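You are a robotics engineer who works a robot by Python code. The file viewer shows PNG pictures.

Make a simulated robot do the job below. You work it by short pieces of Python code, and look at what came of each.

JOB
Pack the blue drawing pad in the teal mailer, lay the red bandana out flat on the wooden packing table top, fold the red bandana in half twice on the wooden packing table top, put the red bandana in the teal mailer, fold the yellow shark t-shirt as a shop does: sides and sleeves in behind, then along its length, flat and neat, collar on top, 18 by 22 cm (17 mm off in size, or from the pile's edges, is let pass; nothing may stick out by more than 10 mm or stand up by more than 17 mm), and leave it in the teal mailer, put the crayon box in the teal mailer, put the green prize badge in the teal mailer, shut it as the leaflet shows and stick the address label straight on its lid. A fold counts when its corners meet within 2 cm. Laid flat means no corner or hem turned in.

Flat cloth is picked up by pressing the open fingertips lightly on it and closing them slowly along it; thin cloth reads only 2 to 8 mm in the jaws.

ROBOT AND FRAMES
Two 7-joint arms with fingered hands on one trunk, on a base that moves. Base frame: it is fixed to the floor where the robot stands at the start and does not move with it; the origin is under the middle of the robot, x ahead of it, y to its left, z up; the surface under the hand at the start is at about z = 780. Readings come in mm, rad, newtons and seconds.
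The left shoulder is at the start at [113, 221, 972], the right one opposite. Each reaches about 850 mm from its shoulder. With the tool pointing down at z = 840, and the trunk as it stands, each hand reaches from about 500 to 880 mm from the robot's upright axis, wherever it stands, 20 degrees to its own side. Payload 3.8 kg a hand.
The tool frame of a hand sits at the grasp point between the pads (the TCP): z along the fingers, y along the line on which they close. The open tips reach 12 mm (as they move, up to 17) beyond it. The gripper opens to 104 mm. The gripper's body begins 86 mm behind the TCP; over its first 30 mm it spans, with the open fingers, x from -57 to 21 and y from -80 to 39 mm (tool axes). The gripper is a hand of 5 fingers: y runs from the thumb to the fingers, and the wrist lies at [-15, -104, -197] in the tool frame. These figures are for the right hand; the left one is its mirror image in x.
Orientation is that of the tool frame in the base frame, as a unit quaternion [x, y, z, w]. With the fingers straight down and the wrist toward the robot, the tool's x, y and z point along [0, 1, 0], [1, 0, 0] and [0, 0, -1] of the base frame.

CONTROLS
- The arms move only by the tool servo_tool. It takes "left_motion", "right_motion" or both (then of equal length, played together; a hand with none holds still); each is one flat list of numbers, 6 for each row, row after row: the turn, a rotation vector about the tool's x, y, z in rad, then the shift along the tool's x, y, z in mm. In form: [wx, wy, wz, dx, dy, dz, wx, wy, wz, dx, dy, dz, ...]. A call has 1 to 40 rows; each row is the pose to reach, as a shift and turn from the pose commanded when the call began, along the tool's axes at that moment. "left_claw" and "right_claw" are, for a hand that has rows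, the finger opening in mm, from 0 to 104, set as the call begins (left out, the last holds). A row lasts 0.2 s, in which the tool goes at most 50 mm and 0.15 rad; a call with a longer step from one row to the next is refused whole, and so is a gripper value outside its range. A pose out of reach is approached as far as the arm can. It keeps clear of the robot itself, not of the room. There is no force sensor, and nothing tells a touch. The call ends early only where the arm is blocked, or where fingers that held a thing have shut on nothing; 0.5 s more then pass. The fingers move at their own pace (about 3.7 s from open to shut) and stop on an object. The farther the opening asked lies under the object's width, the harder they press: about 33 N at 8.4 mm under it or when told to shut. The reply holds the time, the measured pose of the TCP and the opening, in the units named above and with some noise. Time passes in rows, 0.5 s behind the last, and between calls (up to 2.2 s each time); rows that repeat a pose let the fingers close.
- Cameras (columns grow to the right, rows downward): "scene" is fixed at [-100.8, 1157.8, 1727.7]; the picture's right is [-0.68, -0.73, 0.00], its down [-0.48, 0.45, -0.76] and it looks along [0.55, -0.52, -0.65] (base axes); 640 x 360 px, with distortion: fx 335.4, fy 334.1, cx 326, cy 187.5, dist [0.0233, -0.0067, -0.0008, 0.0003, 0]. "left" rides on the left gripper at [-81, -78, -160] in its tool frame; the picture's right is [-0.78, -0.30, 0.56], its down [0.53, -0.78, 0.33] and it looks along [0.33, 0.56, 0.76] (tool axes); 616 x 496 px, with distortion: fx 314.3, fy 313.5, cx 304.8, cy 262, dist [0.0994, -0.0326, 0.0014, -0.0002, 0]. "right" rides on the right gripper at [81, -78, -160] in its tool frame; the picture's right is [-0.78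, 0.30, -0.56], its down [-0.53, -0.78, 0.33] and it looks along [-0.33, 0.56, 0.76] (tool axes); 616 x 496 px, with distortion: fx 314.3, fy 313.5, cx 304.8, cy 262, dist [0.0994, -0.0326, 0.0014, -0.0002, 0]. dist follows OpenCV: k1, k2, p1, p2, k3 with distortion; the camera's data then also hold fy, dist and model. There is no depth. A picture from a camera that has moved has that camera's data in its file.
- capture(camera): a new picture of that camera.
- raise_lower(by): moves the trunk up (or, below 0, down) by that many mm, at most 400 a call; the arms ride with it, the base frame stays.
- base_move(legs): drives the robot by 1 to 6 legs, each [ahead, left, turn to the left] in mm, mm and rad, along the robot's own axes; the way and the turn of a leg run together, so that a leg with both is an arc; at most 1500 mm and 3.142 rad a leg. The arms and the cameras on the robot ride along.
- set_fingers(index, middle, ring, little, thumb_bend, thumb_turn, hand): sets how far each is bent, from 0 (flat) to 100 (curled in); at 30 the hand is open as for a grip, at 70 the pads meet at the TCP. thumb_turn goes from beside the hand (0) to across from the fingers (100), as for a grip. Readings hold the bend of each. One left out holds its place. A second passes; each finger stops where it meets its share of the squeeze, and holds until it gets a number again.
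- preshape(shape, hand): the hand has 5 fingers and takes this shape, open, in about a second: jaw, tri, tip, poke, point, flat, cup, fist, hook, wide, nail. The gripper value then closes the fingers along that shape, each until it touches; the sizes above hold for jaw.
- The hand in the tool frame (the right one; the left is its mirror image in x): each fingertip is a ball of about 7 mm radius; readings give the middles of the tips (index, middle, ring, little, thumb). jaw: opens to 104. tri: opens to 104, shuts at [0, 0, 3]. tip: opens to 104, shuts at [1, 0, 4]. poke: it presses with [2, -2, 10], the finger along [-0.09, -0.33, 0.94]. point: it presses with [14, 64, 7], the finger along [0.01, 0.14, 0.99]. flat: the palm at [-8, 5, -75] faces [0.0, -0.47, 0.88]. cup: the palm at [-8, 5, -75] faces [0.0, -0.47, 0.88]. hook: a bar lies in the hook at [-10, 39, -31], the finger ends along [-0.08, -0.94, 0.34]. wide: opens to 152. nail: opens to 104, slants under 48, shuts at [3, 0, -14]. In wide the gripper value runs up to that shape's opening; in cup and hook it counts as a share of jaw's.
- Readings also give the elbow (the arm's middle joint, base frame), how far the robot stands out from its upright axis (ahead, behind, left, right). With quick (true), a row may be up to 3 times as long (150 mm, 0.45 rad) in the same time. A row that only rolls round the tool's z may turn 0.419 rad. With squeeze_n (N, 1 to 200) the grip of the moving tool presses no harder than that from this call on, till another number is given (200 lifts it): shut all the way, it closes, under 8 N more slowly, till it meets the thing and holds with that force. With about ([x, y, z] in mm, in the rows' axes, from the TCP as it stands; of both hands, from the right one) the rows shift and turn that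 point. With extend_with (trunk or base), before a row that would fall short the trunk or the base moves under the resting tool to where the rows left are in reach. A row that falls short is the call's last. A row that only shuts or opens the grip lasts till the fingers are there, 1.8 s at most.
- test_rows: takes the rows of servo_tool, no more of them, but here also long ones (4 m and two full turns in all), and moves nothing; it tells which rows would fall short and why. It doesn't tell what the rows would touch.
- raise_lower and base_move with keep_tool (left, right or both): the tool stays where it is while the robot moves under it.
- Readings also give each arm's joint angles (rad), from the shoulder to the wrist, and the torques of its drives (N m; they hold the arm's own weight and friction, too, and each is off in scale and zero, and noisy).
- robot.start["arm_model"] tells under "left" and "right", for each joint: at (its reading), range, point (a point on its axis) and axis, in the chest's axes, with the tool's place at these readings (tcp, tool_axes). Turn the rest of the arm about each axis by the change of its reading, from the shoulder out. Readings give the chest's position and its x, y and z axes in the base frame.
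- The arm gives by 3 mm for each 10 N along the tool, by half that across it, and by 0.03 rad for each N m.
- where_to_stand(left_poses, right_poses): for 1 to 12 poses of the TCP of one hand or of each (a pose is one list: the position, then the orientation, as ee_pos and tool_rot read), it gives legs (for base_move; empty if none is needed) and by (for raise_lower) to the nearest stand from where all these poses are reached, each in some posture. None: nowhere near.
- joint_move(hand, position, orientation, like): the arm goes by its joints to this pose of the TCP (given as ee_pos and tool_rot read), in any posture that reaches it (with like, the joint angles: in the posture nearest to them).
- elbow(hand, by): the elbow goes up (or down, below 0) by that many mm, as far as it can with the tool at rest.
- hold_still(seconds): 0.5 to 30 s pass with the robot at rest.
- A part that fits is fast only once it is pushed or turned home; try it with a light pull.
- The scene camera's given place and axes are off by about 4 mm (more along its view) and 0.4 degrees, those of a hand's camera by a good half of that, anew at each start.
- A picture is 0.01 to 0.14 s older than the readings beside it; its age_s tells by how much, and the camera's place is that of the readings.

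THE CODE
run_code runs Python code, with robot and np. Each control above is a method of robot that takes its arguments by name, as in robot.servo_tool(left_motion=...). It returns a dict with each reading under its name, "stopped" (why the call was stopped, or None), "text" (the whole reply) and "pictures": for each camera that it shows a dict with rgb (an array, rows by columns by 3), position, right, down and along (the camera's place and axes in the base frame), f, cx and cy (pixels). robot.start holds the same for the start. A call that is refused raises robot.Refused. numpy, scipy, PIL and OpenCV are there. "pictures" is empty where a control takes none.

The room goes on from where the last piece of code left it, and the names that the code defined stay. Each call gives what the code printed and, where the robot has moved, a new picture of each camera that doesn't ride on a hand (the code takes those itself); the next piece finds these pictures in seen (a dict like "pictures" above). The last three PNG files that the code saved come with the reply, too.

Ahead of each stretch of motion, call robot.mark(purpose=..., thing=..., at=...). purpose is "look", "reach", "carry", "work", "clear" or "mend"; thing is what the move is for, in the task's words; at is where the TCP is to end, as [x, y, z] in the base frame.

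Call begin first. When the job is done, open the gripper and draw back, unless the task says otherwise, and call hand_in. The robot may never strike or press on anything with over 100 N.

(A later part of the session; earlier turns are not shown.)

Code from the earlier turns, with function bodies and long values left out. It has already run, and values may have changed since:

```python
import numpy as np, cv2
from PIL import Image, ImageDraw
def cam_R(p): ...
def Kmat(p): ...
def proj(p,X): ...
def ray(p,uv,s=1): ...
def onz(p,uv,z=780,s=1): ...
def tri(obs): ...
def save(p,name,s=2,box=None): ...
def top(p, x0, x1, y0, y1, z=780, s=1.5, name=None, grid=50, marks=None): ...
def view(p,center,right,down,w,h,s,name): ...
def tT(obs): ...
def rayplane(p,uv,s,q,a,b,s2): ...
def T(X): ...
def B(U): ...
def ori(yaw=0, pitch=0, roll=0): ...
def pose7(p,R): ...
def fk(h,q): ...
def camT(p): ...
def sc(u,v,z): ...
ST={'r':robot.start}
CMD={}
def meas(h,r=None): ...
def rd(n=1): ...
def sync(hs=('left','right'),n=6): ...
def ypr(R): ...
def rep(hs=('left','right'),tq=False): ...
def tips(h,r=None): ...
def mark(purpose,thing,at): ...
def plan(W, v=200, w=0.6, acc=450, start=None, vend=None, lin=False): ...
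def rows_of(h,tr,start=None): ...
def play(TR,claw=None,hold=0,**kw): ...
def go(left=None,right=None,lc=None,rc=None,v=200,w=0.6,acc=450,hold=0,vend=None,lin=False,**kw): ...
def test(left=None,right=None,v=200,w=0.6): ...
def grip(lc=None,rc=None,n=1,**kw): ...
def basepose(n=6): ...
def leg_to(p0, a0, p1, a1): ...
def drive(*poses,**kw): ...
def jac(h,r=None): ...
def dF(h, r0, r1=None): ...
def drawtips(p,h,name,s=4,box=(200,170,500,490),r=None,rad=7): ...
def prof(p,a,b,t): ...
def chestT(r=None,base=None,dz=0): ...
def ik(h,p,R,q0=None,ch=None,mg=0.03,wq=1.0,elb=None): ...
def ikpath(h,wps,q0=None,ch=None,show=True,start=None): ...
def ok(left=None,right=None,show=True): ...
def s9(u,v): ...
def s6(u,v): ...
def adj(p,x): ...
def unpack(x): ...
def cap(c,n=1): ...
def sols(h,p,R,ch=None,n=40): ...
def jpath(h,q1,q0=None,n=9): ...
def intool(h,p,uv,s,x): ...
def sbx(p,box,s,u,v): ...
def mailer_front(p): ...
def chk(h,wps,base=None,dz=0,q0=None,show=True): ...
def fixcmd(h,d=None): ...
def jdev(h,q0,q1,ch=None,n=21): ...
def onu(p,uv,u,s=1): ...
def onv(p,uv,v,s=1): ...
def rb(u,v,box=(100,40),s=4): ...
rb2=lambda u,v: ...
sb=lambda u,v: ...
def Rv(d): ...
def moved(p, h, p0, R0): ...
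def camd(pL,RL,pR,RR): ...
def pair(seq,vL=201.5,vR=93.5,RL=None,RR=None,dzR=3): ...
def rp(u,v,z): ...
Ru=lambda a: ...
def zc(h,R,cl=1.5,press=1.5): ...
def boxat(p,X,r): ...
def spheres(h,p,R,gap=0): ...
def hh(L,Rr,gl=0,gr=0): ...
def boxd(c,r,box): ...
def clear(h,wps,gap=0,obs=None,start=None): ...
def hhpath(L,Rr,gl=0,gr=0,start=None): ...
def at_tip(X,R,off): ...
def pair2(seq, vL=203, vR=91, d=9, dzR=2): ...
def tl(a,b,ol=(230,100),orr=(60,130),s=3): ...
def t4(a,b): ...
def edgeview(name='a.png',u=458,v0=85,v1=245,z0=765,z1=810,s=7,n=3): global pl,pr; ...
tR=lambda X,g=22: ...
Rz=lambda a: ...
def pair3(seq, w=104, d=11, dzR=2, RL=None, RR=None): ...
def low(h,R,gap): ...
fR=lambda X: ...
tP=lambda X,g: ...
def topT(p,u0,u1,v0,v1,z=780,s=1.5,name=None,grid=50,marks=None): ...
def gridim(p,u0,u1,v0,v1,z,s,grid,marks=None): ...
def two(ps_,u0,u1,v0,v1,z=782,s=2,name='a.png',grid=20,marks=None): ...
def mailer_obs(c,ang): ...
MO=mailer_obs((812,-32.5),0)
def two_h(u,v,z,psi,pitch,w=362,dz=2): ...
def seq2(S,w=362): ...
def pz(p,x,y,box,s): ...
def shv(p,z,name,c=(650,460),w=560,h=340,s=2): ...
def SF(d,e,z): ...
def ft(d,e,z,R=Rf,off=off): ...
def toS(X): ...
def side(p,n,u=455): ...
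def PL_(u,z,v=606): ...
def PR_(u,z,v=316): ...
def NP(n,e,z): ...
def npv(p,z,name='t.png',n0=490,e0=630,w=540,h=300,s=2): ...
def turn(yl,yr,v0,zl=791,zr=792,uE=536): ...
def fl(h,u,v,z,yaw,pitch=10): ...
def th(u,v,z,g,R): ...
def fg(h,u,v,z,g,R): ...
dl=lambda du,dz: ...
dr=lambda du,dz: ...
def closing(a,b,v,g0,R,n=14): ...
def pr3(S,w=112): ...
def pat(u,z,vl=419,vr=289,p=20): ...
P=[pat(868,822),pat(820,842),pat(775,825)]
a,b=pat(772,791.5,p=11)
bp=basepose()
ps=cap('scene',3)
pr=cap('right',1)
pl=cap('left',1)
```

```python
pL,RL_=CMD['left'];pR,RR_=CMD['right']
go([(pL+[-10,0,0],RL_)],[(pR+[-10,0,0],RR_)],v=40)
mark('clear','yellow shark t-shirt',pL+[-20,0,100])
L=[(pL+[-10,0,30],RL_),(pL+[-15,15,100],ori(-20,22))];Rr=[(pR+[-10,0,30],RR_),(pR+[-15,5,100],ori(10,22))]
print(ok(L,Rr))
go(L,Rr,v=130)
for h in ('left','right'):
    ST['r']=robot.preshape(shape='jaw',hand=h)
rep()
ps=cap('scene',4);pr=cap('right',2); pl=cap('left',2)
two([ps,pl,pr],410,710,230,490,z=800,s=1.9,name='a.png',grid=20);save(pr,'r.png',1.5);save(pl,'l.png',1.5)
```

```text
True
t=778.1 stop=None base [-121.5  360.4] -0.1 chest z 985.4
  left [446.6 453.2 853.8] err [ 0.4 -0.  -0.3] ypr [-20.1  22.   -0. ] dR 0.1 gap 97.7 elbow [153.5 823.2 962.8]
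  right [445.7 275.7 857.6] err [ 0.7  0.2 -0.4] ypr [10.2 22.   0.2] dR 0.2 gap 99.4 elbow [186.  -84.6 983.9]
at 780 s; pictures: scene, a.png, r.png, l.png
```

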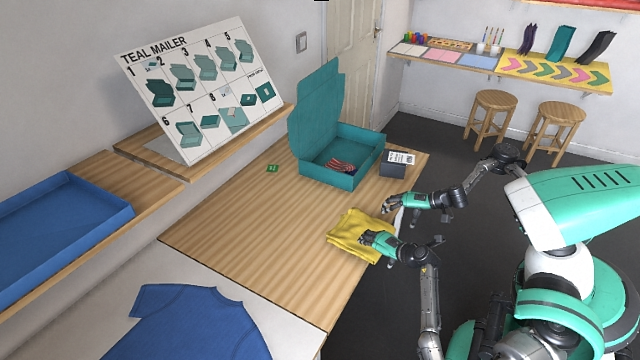

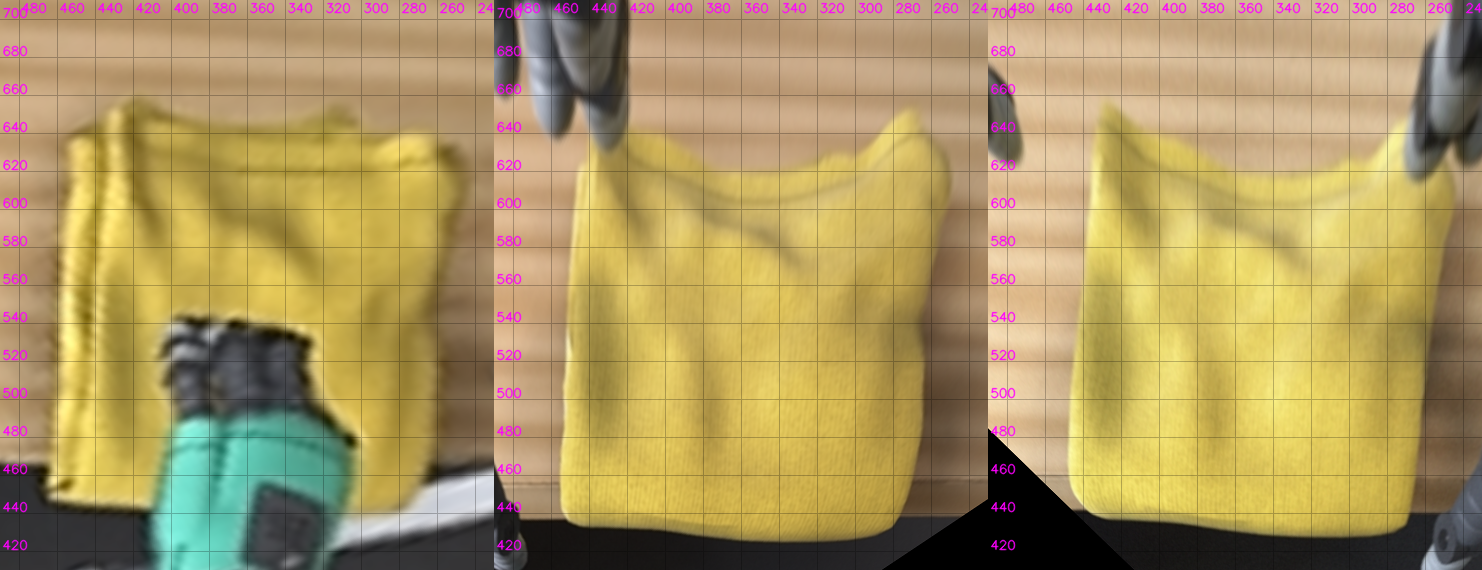

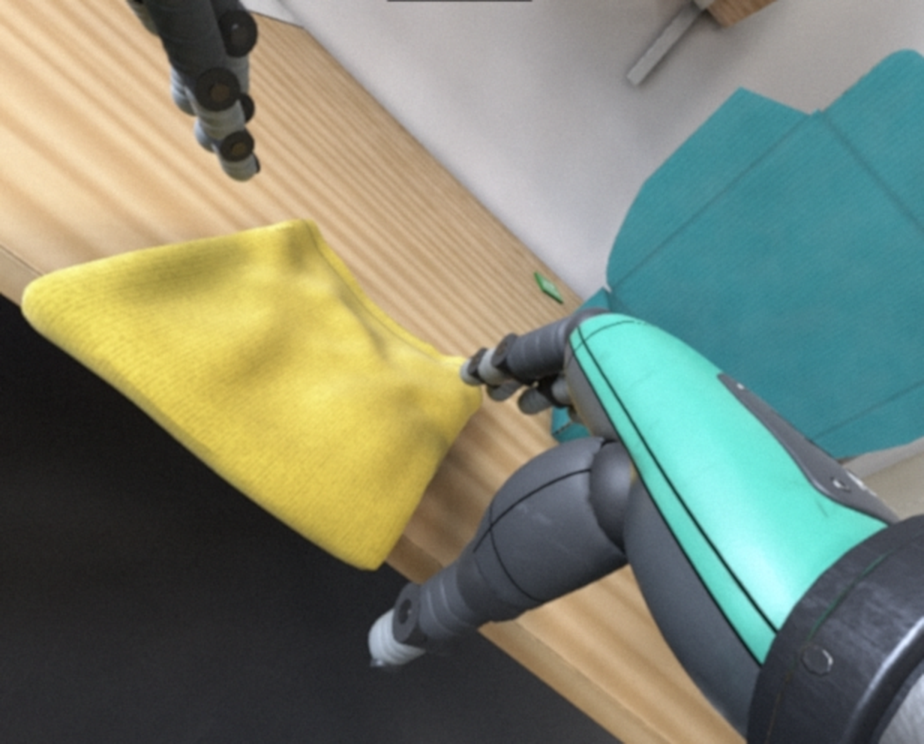

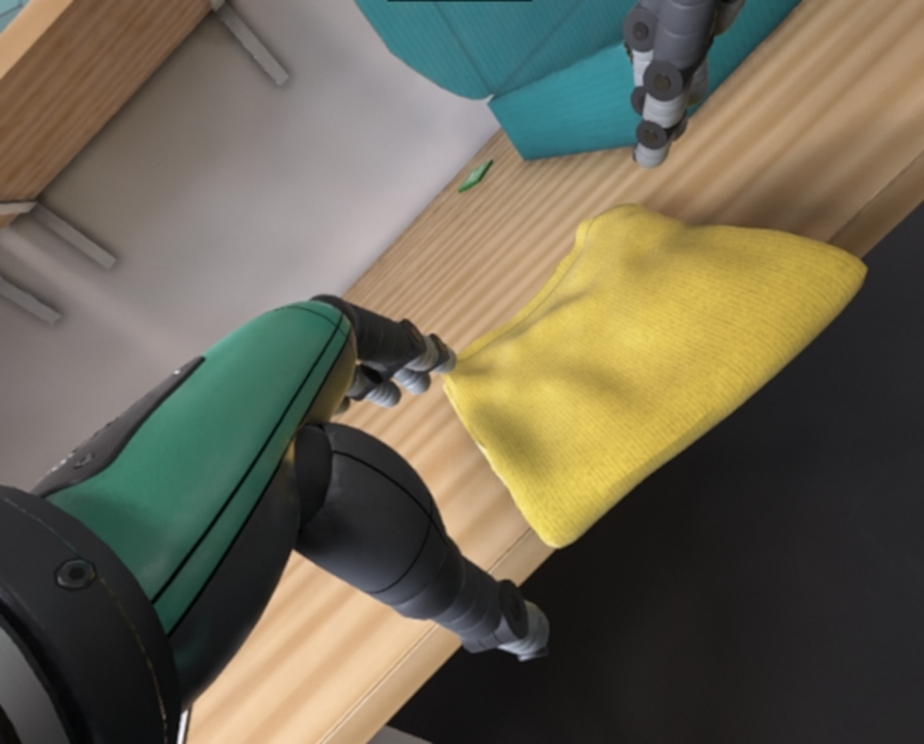

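```python
def grp(u,v,z,a,yl,yr,ol=58,orr=-36,dz=2.5,yaw=0):
    Q=Rz(yaw);c=np.array([u,v,z],float)
    return (c+Q@[0,ol,0],Q@Rv(a)@ori(yl,60)),(c+Q@[0,orr,dz],Q@Rv(a)@ori(yr,60))
for yl,yr in ((-35,5),(-40,0),(-40,5),(-45,0),(-45,5),(-35,10),(-30,15)):
    out=[]
    for a,u,z in ((50,893,826),(55,885,835),(45,897,820)):
        l,r=grp(u,-110,z,a,yl,yr)
        c=clear('right',[r],gap=22,obs=MO,start={'right':(r[0]+[0,0,1.],r[1])});cl=clear('left',[l],gap=22,obs=MO,start={'left':(l[0]+[0,0,1.],l[1])})
        out.append((c['wr'][0],c['back'][0],c['front'][0],cl['back'][0],round(low('left',l[1],22))))
    l,r=grp(500,0,800,0,yl,yr)
    print(yl,yr,hhpath([l],[r],60,60,start={'left':(l[0]+[0,0,1.],l[1]),'right':(r[0]+[0,0,1.],r[1])})[0],out)
```

```text
-35 5 12.8 [(9, 5, 109, -12, -15), (10, 7, 130, -8, -17), (9, 6, 87, -12, -16)]
-40 0 14.0 [(10, 7, 109, -9, -16), (12, 9, 131, -11, -18), (10, 8, 88, -9, -16)]
-40 5 29.0 [(9, 5, 109, -9, -16), (10, 7, 130, -11, -18), (9, 6, 87, -9, -16)]
-45 0 29.5 [(10, 7, 109, -13, -17), (12, 9, 131, -11, -19), (10, 8, 88, -11, -17)]
-45 5 45.1 [(9, 5, 109, -13, -17), (10, 7, 130, -11, -19), (9, 6, 87, -11, -17)]
-35 10 28.7 [(9, 2, 107, -12, -15), (9, 5, 128, -8, -17), (9, 4, 86, -12, -16)]
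-30 15 28.4 [(8, -1, 105, -9, -14), (8, 2, 126, -6, -16), (8, 1, 85, -9, -16)]
at 780 s; pictures: none, as the robot has not moved
```

```python
from scipy.spatial.transform import Rotation as Rot
Ry=lambda a:Rot.from_euler('y',a,degrees=True).as_matrix()
def grp(u,v,z,a,RL,RR,ol=58,orr=-36,dz=2.5,yaw=0):
    Q=Rz(yaw);c=np.array([u,v,z],float)
    return (c+Q@[0,ol,0],Q@Rv(a)@RL),(c+Q@[0,orr,dz],Q@Rv(a)@RR)
print(np.round(ori(0,60)@Ry(-30),2))
for yl,ph,pl_ in ((0,-40,60),(0,-50,60),(-15,-30,60),(-25,-15,60),(-25,-15,68),(-40,0,70),(-40,0,78),(-20,-20,72)):
  for RRx in (ori(3,60),):
    RLx=ori(yl,pl_)@Ry(ph);out=[]
    for a,u,z in ((50,890,826),(45,893,822)):
        l,r=grp(u,-110,z,a,RLx,RRx)
        c=clear('right',[r],gap=22,obs=MO,start={'right':(r[0]+[0,0,1.],r[1])});cl=clear('left',[l],gap=22,obs=MO,start={'left':(l[0]+[0,0,1.],l[1])})
        out.append((c['wr'][0],c['back'][0],cl['back'],cl['front'][0],cl['wl'][0],round(low('left',l[1],22))))
    l,r=grp(500,0,800,0,RLx,RRx)
    print(yl,ph,pl_,hhpath([l],[r],60,60,start={'left':(l[0]+[0,0,1.],l[1]),'right':(r[0]+[0,0,1.],r[1])})[0],out)
```

```text
[[ 0.4  0.5  0.8]
 [ 0.9  0.  -0.5]
 [-0.2  0.9 -0.4]]
0 -40 60 12.0 [(10, 9, (3, 26), 66, 53, -21), (10, 11, (2, 26), 50, 40, -19)]
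0 -50 60 40.9 [(10, 9, (1, 26), 53, 19, -27), (10, 11, (-1, 26), 41, 7, -25)]
-15 -30 60 30.5 [(10, 9, (-7, 26), 76, 38, -22), (10, 11, (-7, 26), 63, 26, -19)]
-25 -15 60 18.3 [(10, 9, (-9, 26), 88, 54, -18), (10, 11, (-9, 26), 73, 42, -16)]
-25 -15 68 21.8 [(10, 9, (-1, 26), 58, 36, -16), (10, 11, (-1, 26), 44, 24, -18)]
-40 0 70 29.6 [(10, 9, (-2, 26), 55, 29, -17), (10, 11, (-1, 26), 41, 17, -19)]
-40 0 78 40.0 [(10, 9, (7, 25), 25, 14, -19), (10, 11, (6, 25), 14, 5, -21)]
-20 -20 72 24.9 [(10, 9, (4, 26), 42, 29, -17), (10, 11, (4, 26), 28, 17, -19)]
at 780 s; pictures: none, as the robot has not moved
```

```python
RLq=ori(-20,72)@Ry(-20);RRq=ori(3,60)
def gs(S,**k):
    P=[grp(u,v,z,a,RLq,RRq,**k) for u,v,z,a in S];return [p[0] for p in P],[p[1] for p in P]
A=gs([(463,357,790,0),(490,357,870,20),(520,357,960,42),(510,357,1040,54),(490,357,1095,58)])
print(chk('left',A[0],show=False)[1],chk('right',A[1],show=False)[1])
Bq=gs([(715,-110,1095,58),(700,-110,1040,60),(715,-110,985,62),(800,-110,900,60),(860,-110,850,55),(893,-110,824,48)])
for b in [(90,-110,0),(110,-110,0),(130,-110,0),(110,-60,0)]:
    print(b,chk('left',Bq[0],base=b,show=False)[1],chk('right',Bq[1],base=b,show=False)[1])
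vL,vR=415,321
L=[th(400,440,795,75,ori(-20,45)@Ry(-10)),th(425,vL+4,760,62,RLq),th(461,vL,760,62,RLq)]
Rr=[th(400,295,797,75,ori(6,42)),th(425,vR-3,762,62,RRq),th(461,vR,762,62,RRq)]
print(ok(L,Rr),hhpath(L,Rr,70,70))
for h,W in (('left',L),('right',Rr)):
    print(clear(h,W,gap=62,obs={'table':((828,230,767),(356,502,13),0),'shirt':((550,357,793),(110,92,14),0)}))
```

```text
89.3 0.0
(90, -110, 0) 0.0 0.0
(110, -110, 0) 0.0 0.0
(130, -110, 0) 0.0 0.0
(110, -60, 0) 0.0 0.0
True (21.7, (0, 0))
{'table': (3, 9), 'shirt': (9, 10)}
{'table': (3, 9), 'shirt': (2, 10)}
at 783 s; pictures: scene
```

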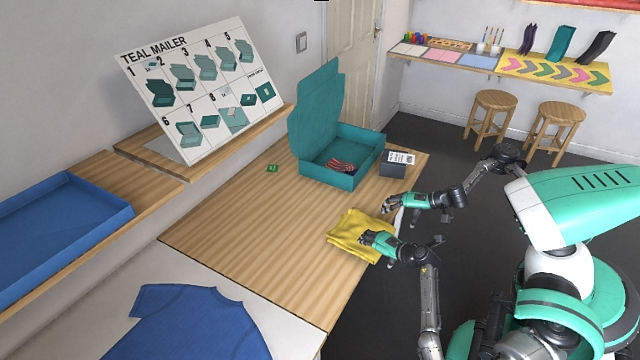

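```python
chk('left',L+A[0]);chk('left',A[0])
print(ok(L+A[0][:3],Rr+A[1][:3]))
```

```text
left None [0.0, 0.0, 0.0, 0.0, 0.0, 0.0, 0.0, 0.0] [2.72, 0.88, -1.83, 1.75, 1.87, -0.76, 0.99] [ 146.4  785.1 1110.9]
left None [0.0, 0.0, 0.0, 55.8, 89.3] [2.93, 0.66, -2.42, 1.55, 0.01, 0.45, 2.96] [ 145.8  742.4 1159.8]
True
at 785 s; pictures: scene
```

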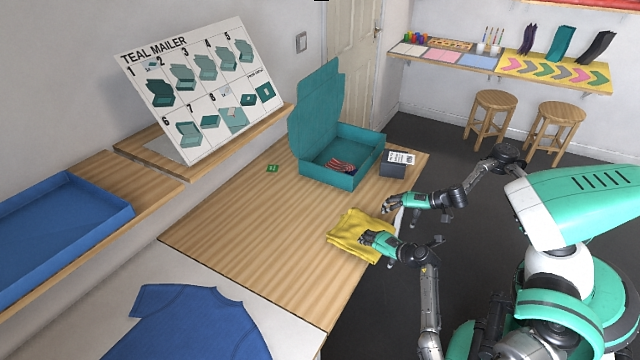

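```python
mark('reach','yellow shark t-shirt',L[-1][0])
go(L[:2],Rr[:2],lc=62,rc=62,v=130,w=0.55);rep()
pr=cap('right',2); pl=cap('left',2)
def side(p,u,v0=357,w=260,s=4):
    view(camT(p),(u,v0,795),(0,-1,0),(0,0,-1),w,90,s,'t.png');im=np.array(Image.open('t.png'))
    for z in range(750,841,10):
        y=int((795+45-z)*s);cv2.line(im,(0,y),(im.shape[1],y),(90,90,90),1);cv2.putText(im,str(z),(2,y-2),0,.4,(255,0,255))
    for v in range(int(v0-w/2)//20*20+20,int(v0+w/2),20):
        x=int((v0+w/2-v)*s);cv2.line(im,(x,0),(x,im.shape[0]),(90,90,90),1);cv2.putText(im,str(v),(x+2,12),0,.4,(255,0,255))
    return im
Image.fromarray(np.vstack([side(pl,455),side(pr,455)])).save('a.png');save(pr,'r.png',1.5);save(pl,'l.png',1.5)
print(camT(pl)['position'],camT(pr)['position'])
```

```text
t=787.4 stop=None base [-121.5  360.4] -0.1 chest z 985.4
  left [434.4 416.5 797.9] err [ 0. -0.  0.] ypr [-39.3  72.9  -6.2] dR 0.2 gap 62.3 elbow [100.7 825.4 857.1]
  right [441.9 319.7 796.8] err [-0.2  0.8 -0.3] ypr [ 3.2 60.3  0.1] dR 0.4 gap 62.9 elbow [227.6 -23.4 897.1]
[244.8 466.2 777.5] [263.1 390.7 806.5]
at 787 s; pictures: scene, a.png, r.png, l.png
```

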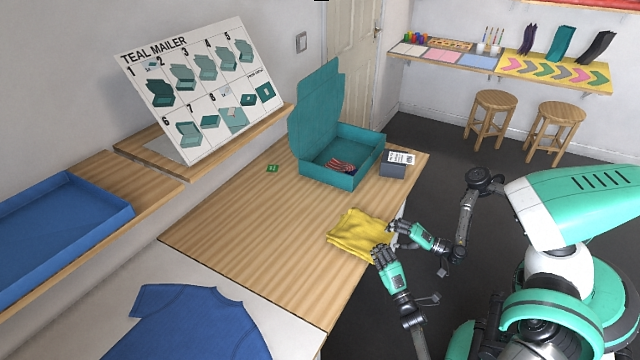

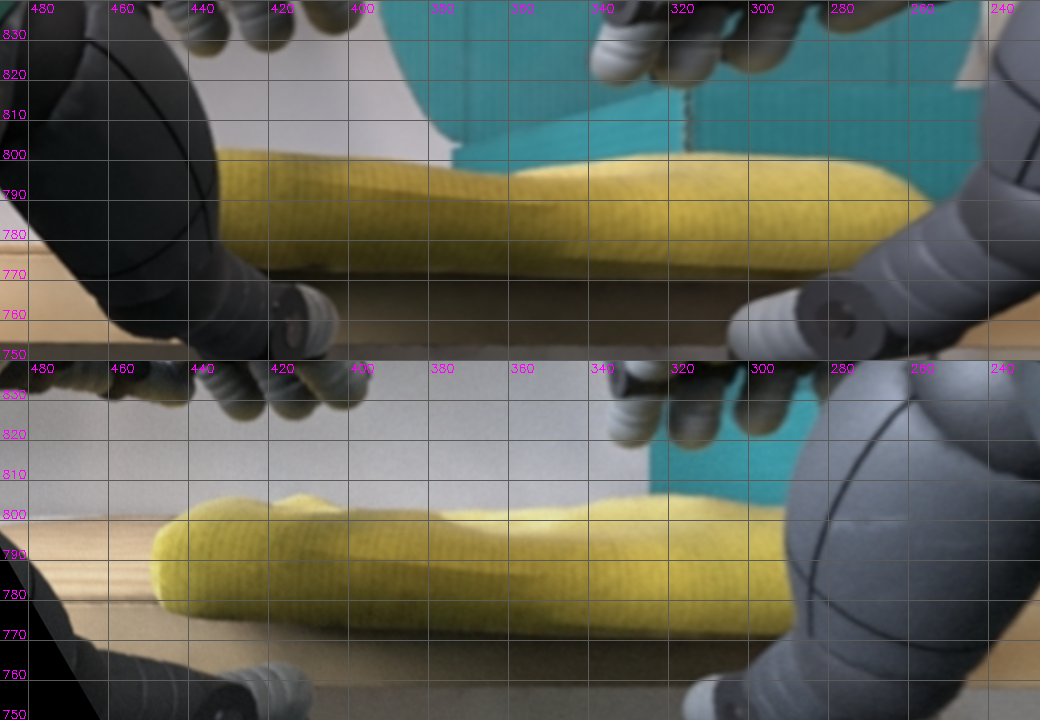

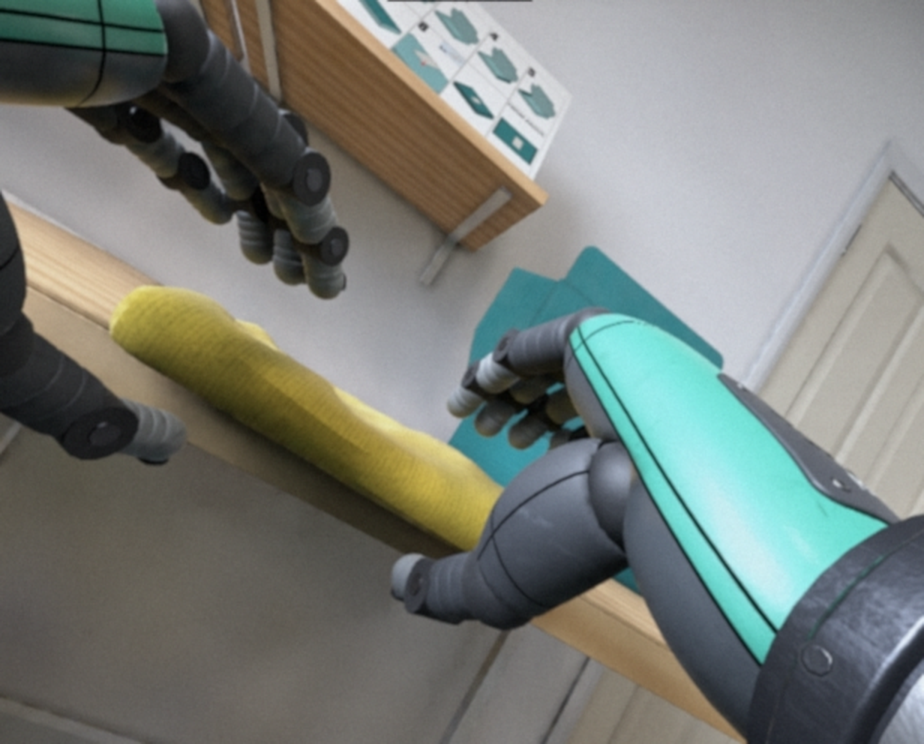

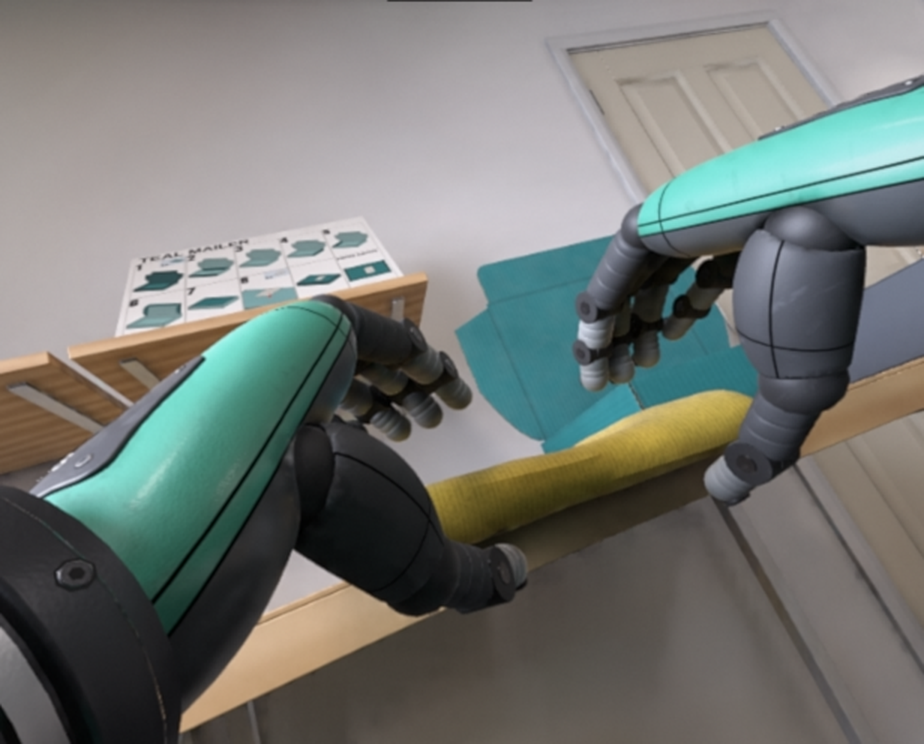

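```python
L=[th(440,vL+2,755,62,RLq),th(459,vL,756,62,RLq),th(461,vL,768,62,RLq)]
Rr=[th(440,vR-1,756,62,RRq),th(459,vR,757,62,RRq),th(461,vR,770,62,RRq)]
go(L,Rr,v=70)
mark('work','yellow shark t-shirt',(463,vL,790))
play({'left':closing((461,768),(461,779),vL,62,RLq,n=12),'right':closing((461,770),(461,782),vR,62,RRq,n=12)},claw={'left':0,'right':0},hold=2,squeeze_n=22)
rep()
print(np.round(tips('left')).tolist(),np.round(tips('right')).tolist())
ps=cap('scene',2);pr=cap('right',1); pl=cap('left',1)
topT(ps,410,710,230,490,z=800,s=2.5,name='a.png',grid=20);save(pr,'r.png',1.5);save(pl,'l.png',1.5)
```

```text
t=792.1 stop=None base [-121.5  360.4] -0.1 chest z 985.8
  left [461.2 415.7 789.5] err [-0.2 -0.2  2.1] ypr [-39.2  73.4  -5.7] dR 0.6 gap 0.0 elbow [113.9 813.9 847. ]
  right [461.6 321.5 792.2] err [-1.1  0.4  1.9] ypr [ 3.2 60.5  0. ] dR 0.6 gap 0.0 elbow [230.1 -18.7 899.1]
[[462.0, 406.0, 794.0], [473.0, 420.0, 793.0], [480.0, 435.0, 790.0], [480.0, 456.0, 790.0], [459.0, 413.0, 778.0]] [[469.0, 326.0, 795.0], [469.0, 311.0, 796.0], [465.0, 295.0, 794.0], [455.0, 279.0, 800.0], [459.0, 322.0, 780.0]]
at 793 s; pictures: scene, a.png, r.png, l.png
```

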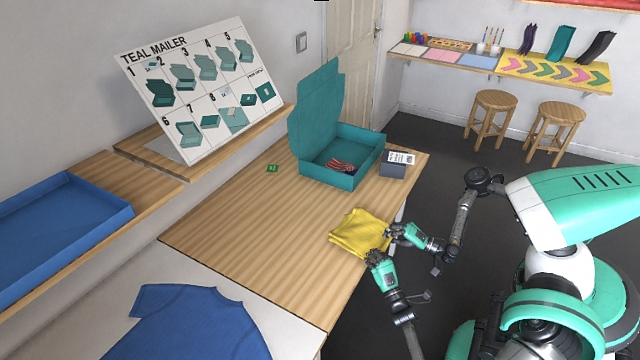

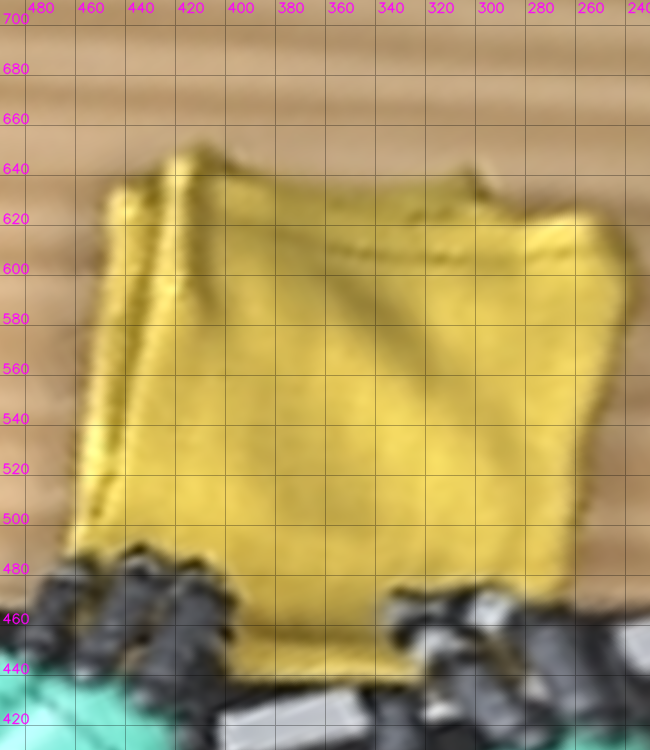

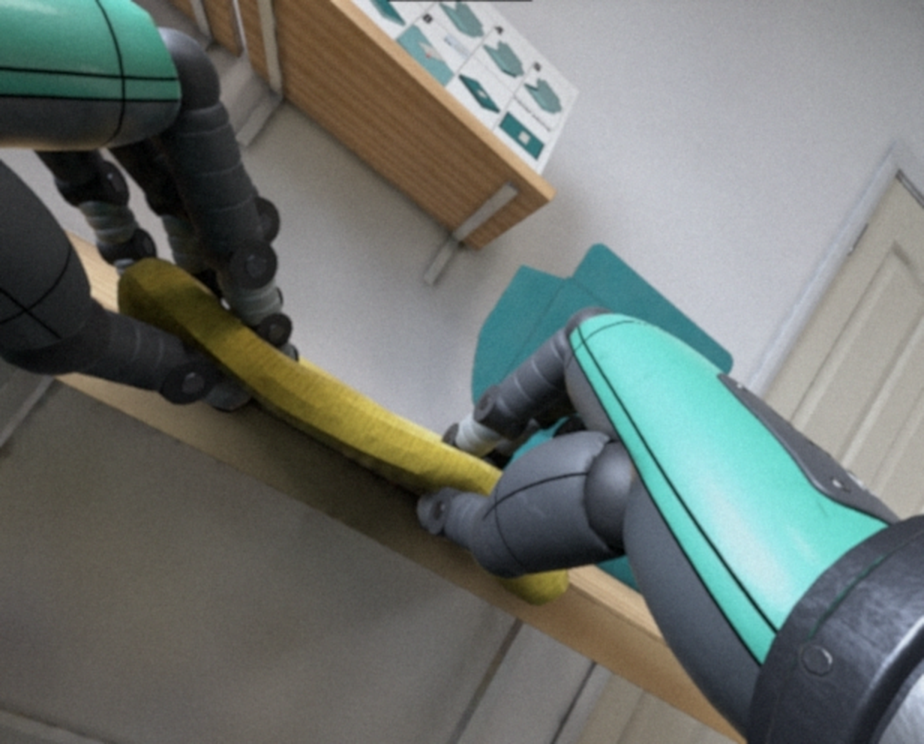

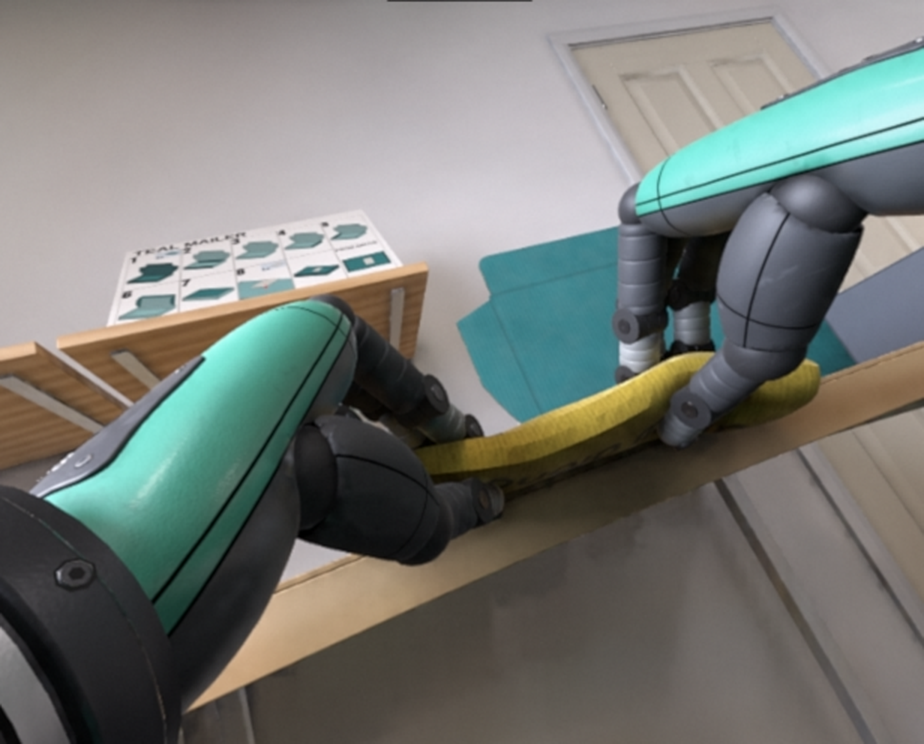

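```python
def gq(u,v,z,a,dl=4,tilt=None,yaw=0):
    tilt=min(90,a*90/58) if tilt is None else tilt
    n=Rv(tilt)@np.array([0,0,1.]);D=Rz(yaw)@Rot.from_rotvec(n*np.radians(dl)).as_matrix();c=np.array([u,v,z],float)
    return (c+D@[0,58.5,0],D@Rv(a)@RLq),(c+D@[0,-36,0]+[0,0,2.5],D@Rv(a)@RRq)
def gs(S): P=[gq(*s) for s in S];return [p[0] for p in P],[p[1] for p in P]
print(Rv(90)@[1,0,0])
L,Rr=gs([(470,357,825,7,2),(495,357,885,24,4),(525,357,965,44,4),(515,357,1040,55,4),(492,357,1098,58,4)])
print(ok(L,Rr),hhpath(L,Rr))
mark('carry','yellow shark t-shirt',(890,-52,825))
if ok(L,Rr,show=False):
    go(L,Rr,v=130,acc=300,w=0.5);rep()
    ps=cap('scene',3);pr=cap('right',1); pl=cap('left',1)
    save(ps,'s.png',7,(330,130,450,260));save(pr,'r.png',1.4);save(pl,'l.png',1.4)
```

```text
[ 0.  0. -1.]
True (24.5, (0, 0))
t=799.9 stop=None base [-121.5  360.4] -0.1 chest z 985.5
  left [ 492.6  415.3 1102.1] err [ 0.6 -0.1  0. ] ypr [-16.9  17.5 -32. ] dR 0.4 gap 0.0 elbow [ 177.9  777.8 1080. ]
  right [ 492.9  321.2 1097.6] err [ 0.9  0.2 -0.4] ypr [1.5 2.3 6.8] dR 0.4 gap 0.0 elbow [ 238.9   47.6 1102.9]
at 801 s; pictures: scene, s.png, r.png, l.png
```

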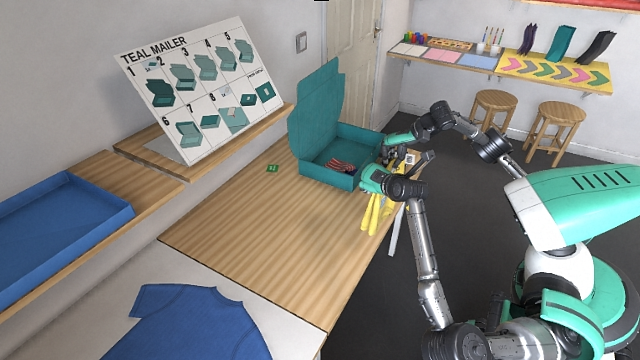

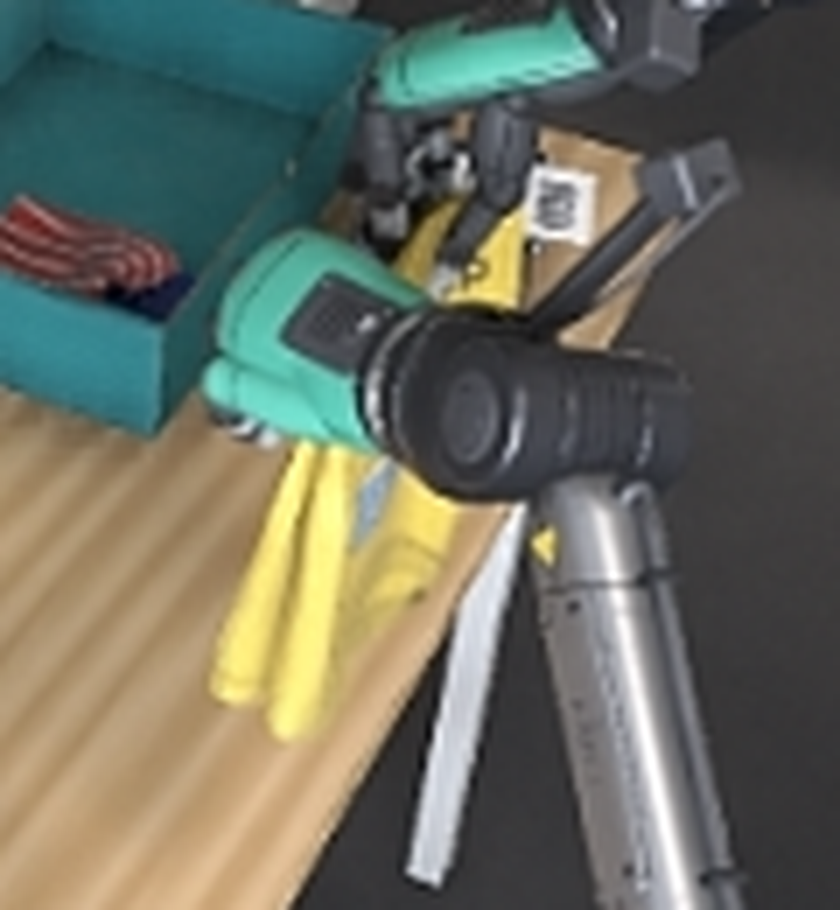

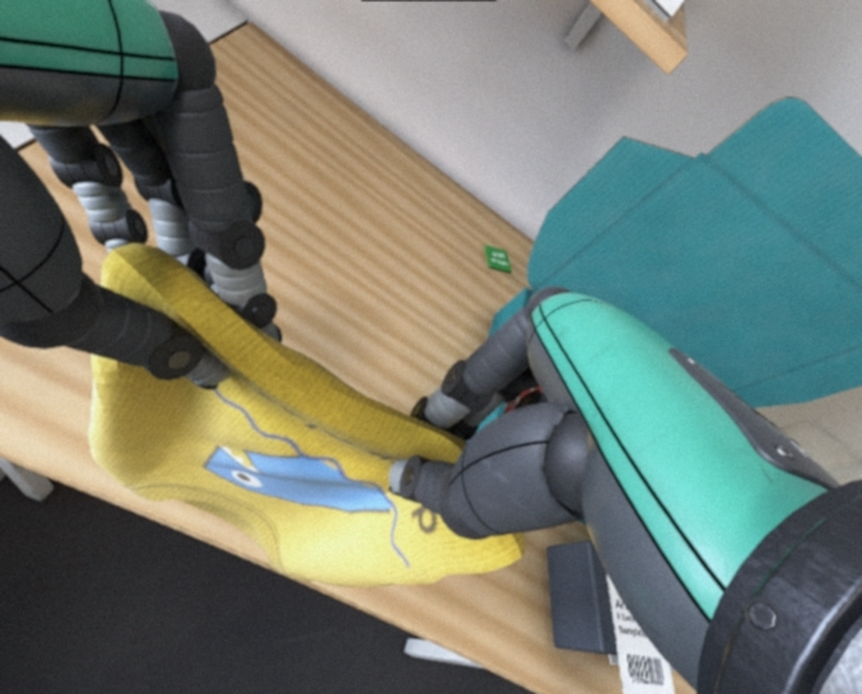

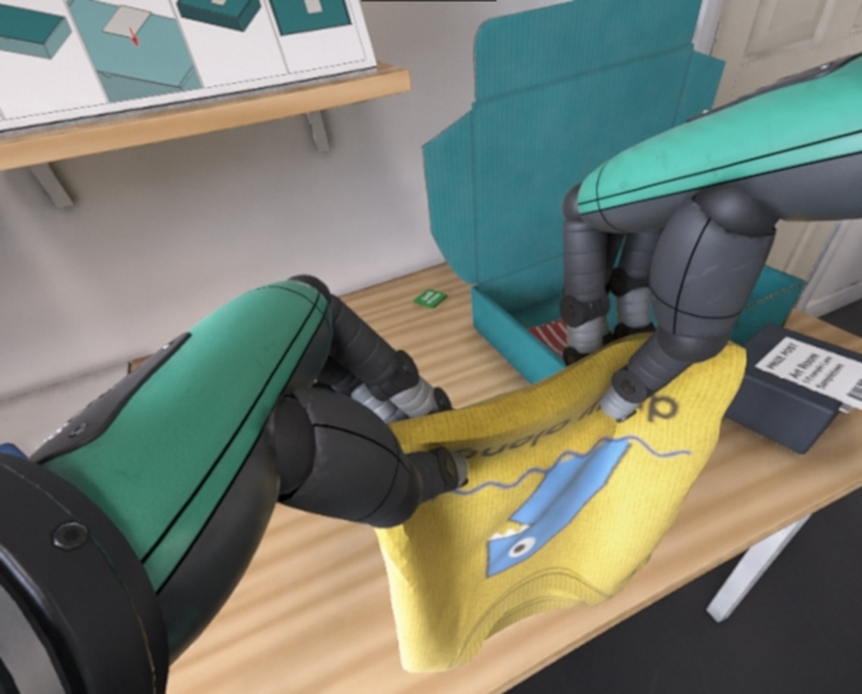

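```python
drive((108,-106,0));rep()
ps=cap('scene',4);pr=cap('right',2); pl=cap('left',2)
save(ps,'s.png',7,(290,80,420,210));save(pr,'r.png',1.5);save(pl,'l.png',1.5)
```

```text
t=804.5 stop=None base [ 108.4 -112.7] 0.2 chest z 985.3
  left [ 722.9  -49.8 1101.4] err [0. 0. 0.] ypr [-16.5  17.1 -32.4] dR 0.0 gap 0.0 elbow [ 406.2  312.3 1079. ]
  right [ 723.2 -144.2 1097.1] err [0. 0. 0.] ypr [1.7 2.3 6.8] dR 0.0 gap 0.0 elbow [ 470.3 -417.7 1102.9]
at 806 s; pictures: scene, s.png, r.png, l.png
```

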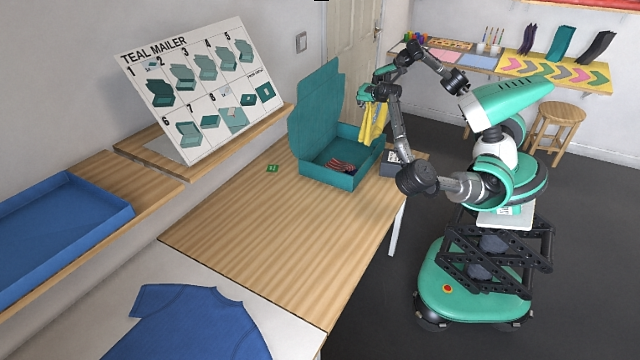

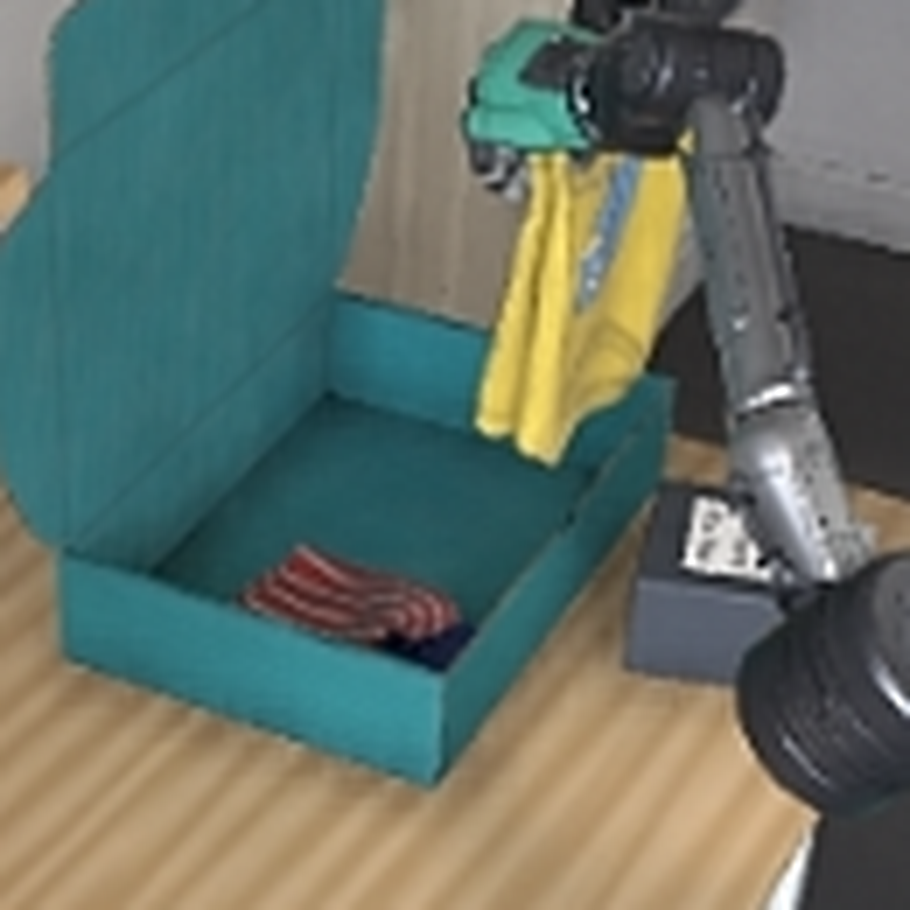

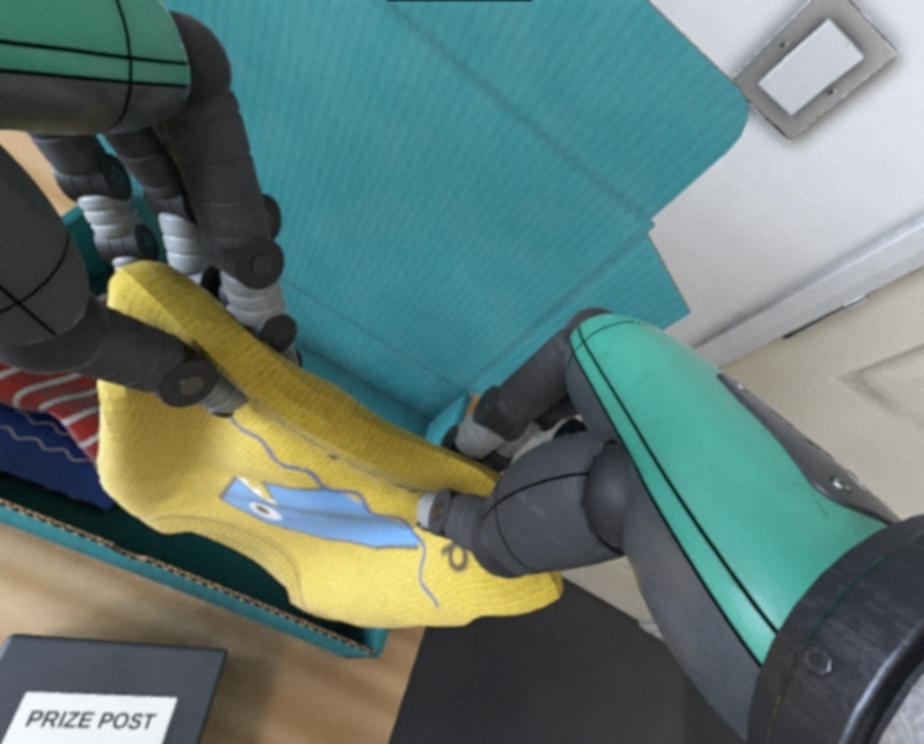

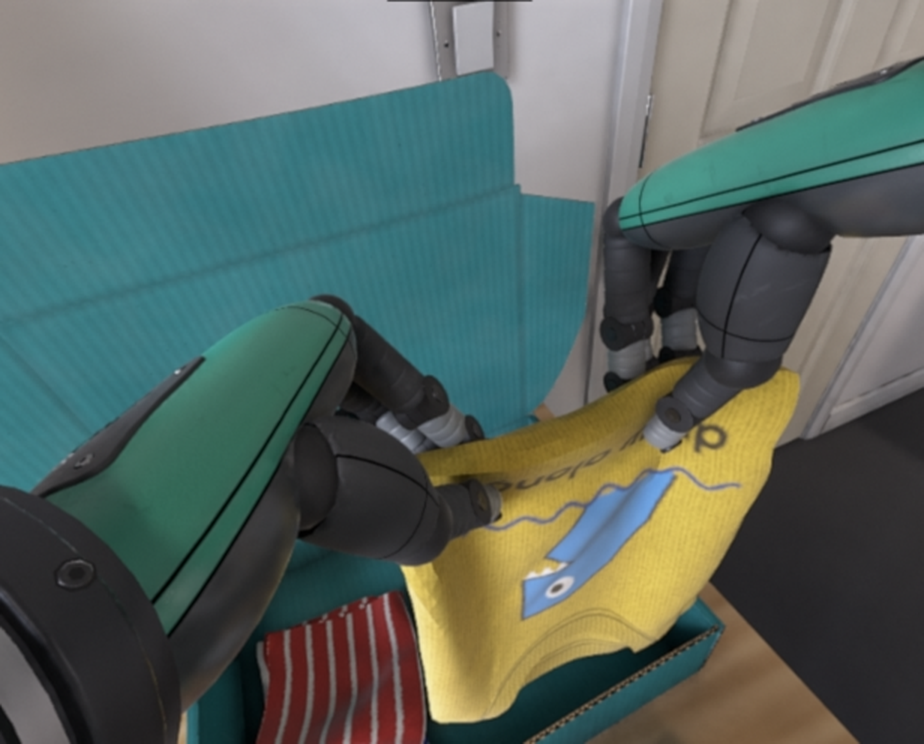

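```python
Lp=lambda x,y:(pl,(x/1.5,y/1.5),1);Rp=lambda x,y:(pr,(x/1.5,y/1.5),1);Sp=lambda x,y:(ps,(290+x/7-.5,80+y/7-.5),1)
for nm,o in [('neckL',[Lp(505,712),Rp(158,533)]),('neckR',[Lp(648,648),Rp(292,602)]),('shL',[Lp(435,720),Sp(552,465)]),('shL3',[Lp(435,720),Rp(103,485),Sp(552,465)]),('mailFR',[Lp(722,628),Rp(375,655)]),('mailFR3',[Lp(722,628),Rp(375,655),Sp(670,378)]),('topR',[Lp(795,372),Rp(562,590)]),('eye',[Lp(559,586),Rp(265,510)]),('waveR',[Lp(740,485),Rp(438,607)])]:
    print(nm,tT(o))
for nm,p,uv in [('FR L',pl,(722,628)),('FR R',pr,(375,655)),('in L',pl,(700,612)),('in R',pr,(385,630))]:
    print(nm,np.round(T(onz(p,uv,867,1.5))))
print('hemL',np.round(onv(ps,(290+482/7,80+432/7),-20,1)),'shL',np.round(onv(ps,(290+552/7,80+465/7),-20,1)))
ims=[]
for p in (pl,pr):
    view(camT(p),(712,-110,1000),(0,-1,0),(0,0,-1),260,280,2.4,'t.png');ims.append(np.array(Image.open('t.png')))
im=np.hstack(ims).copy()
for k in (0,1):
    for v in range(-220,21,20):
        x=int((20-v)*2.4)+k*624;cv2.line(im,(x,0),(x,672),(90,90,90),1);cv2.putText(im,str(v),(x+2,12),0,.4,(255,0,255))
for z in range(880,1140,20):
    y=int((1140-z)*2.4);cv2.line(im,(0,y),(1248,y),(90,90,90),1);cv2.putText(im,str(z),(2,y-2),0,.4,(255,0,255))
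Image.fromarray(im).save('a.png')
_=two([pl,pr],660,960,-240,170,z=800,s=1.6,name='b.png',grid=20)
```

```text
neckL (array([699.9, -42.8, 888.6]), [2.2, 2.2])
neckR (array([ 686.3, -135.3,  922.2]), [0.3, 0.3])
shL (array([695.3,  -1.5, 926. ]), [10.1, 10.1])
shL3 (array([699.2,  -5.3, 922.2]), [9.1, 5.5, 12.2])
mailFR (array([ 689.4, -220.1,  855.2]), [2.6, 2.6])
mailFR3 (array([ 686.8, -213.8,  870.3]), [3.2, 2.8, 0.5])
topR (array([ 701.2, -194.4, 1107.9]), [2.6, 2.6])
eye (array([712.3, -89.3, 988.8]), [2.3, 2.3])
waveR (array([ 688.9, -169.8, 1058.7]), [2.8, 2.8])
FR L [ 689. -213.  867.]
FR R [ 686. -217.  867.]
in L [ 704. -207.  867.]
in R [ 703. -218.  867.]
hemL [738. -20. 918.] shL [690. -20. 909.]
at 806 s; pictures: t.png, a.png, b.png
```

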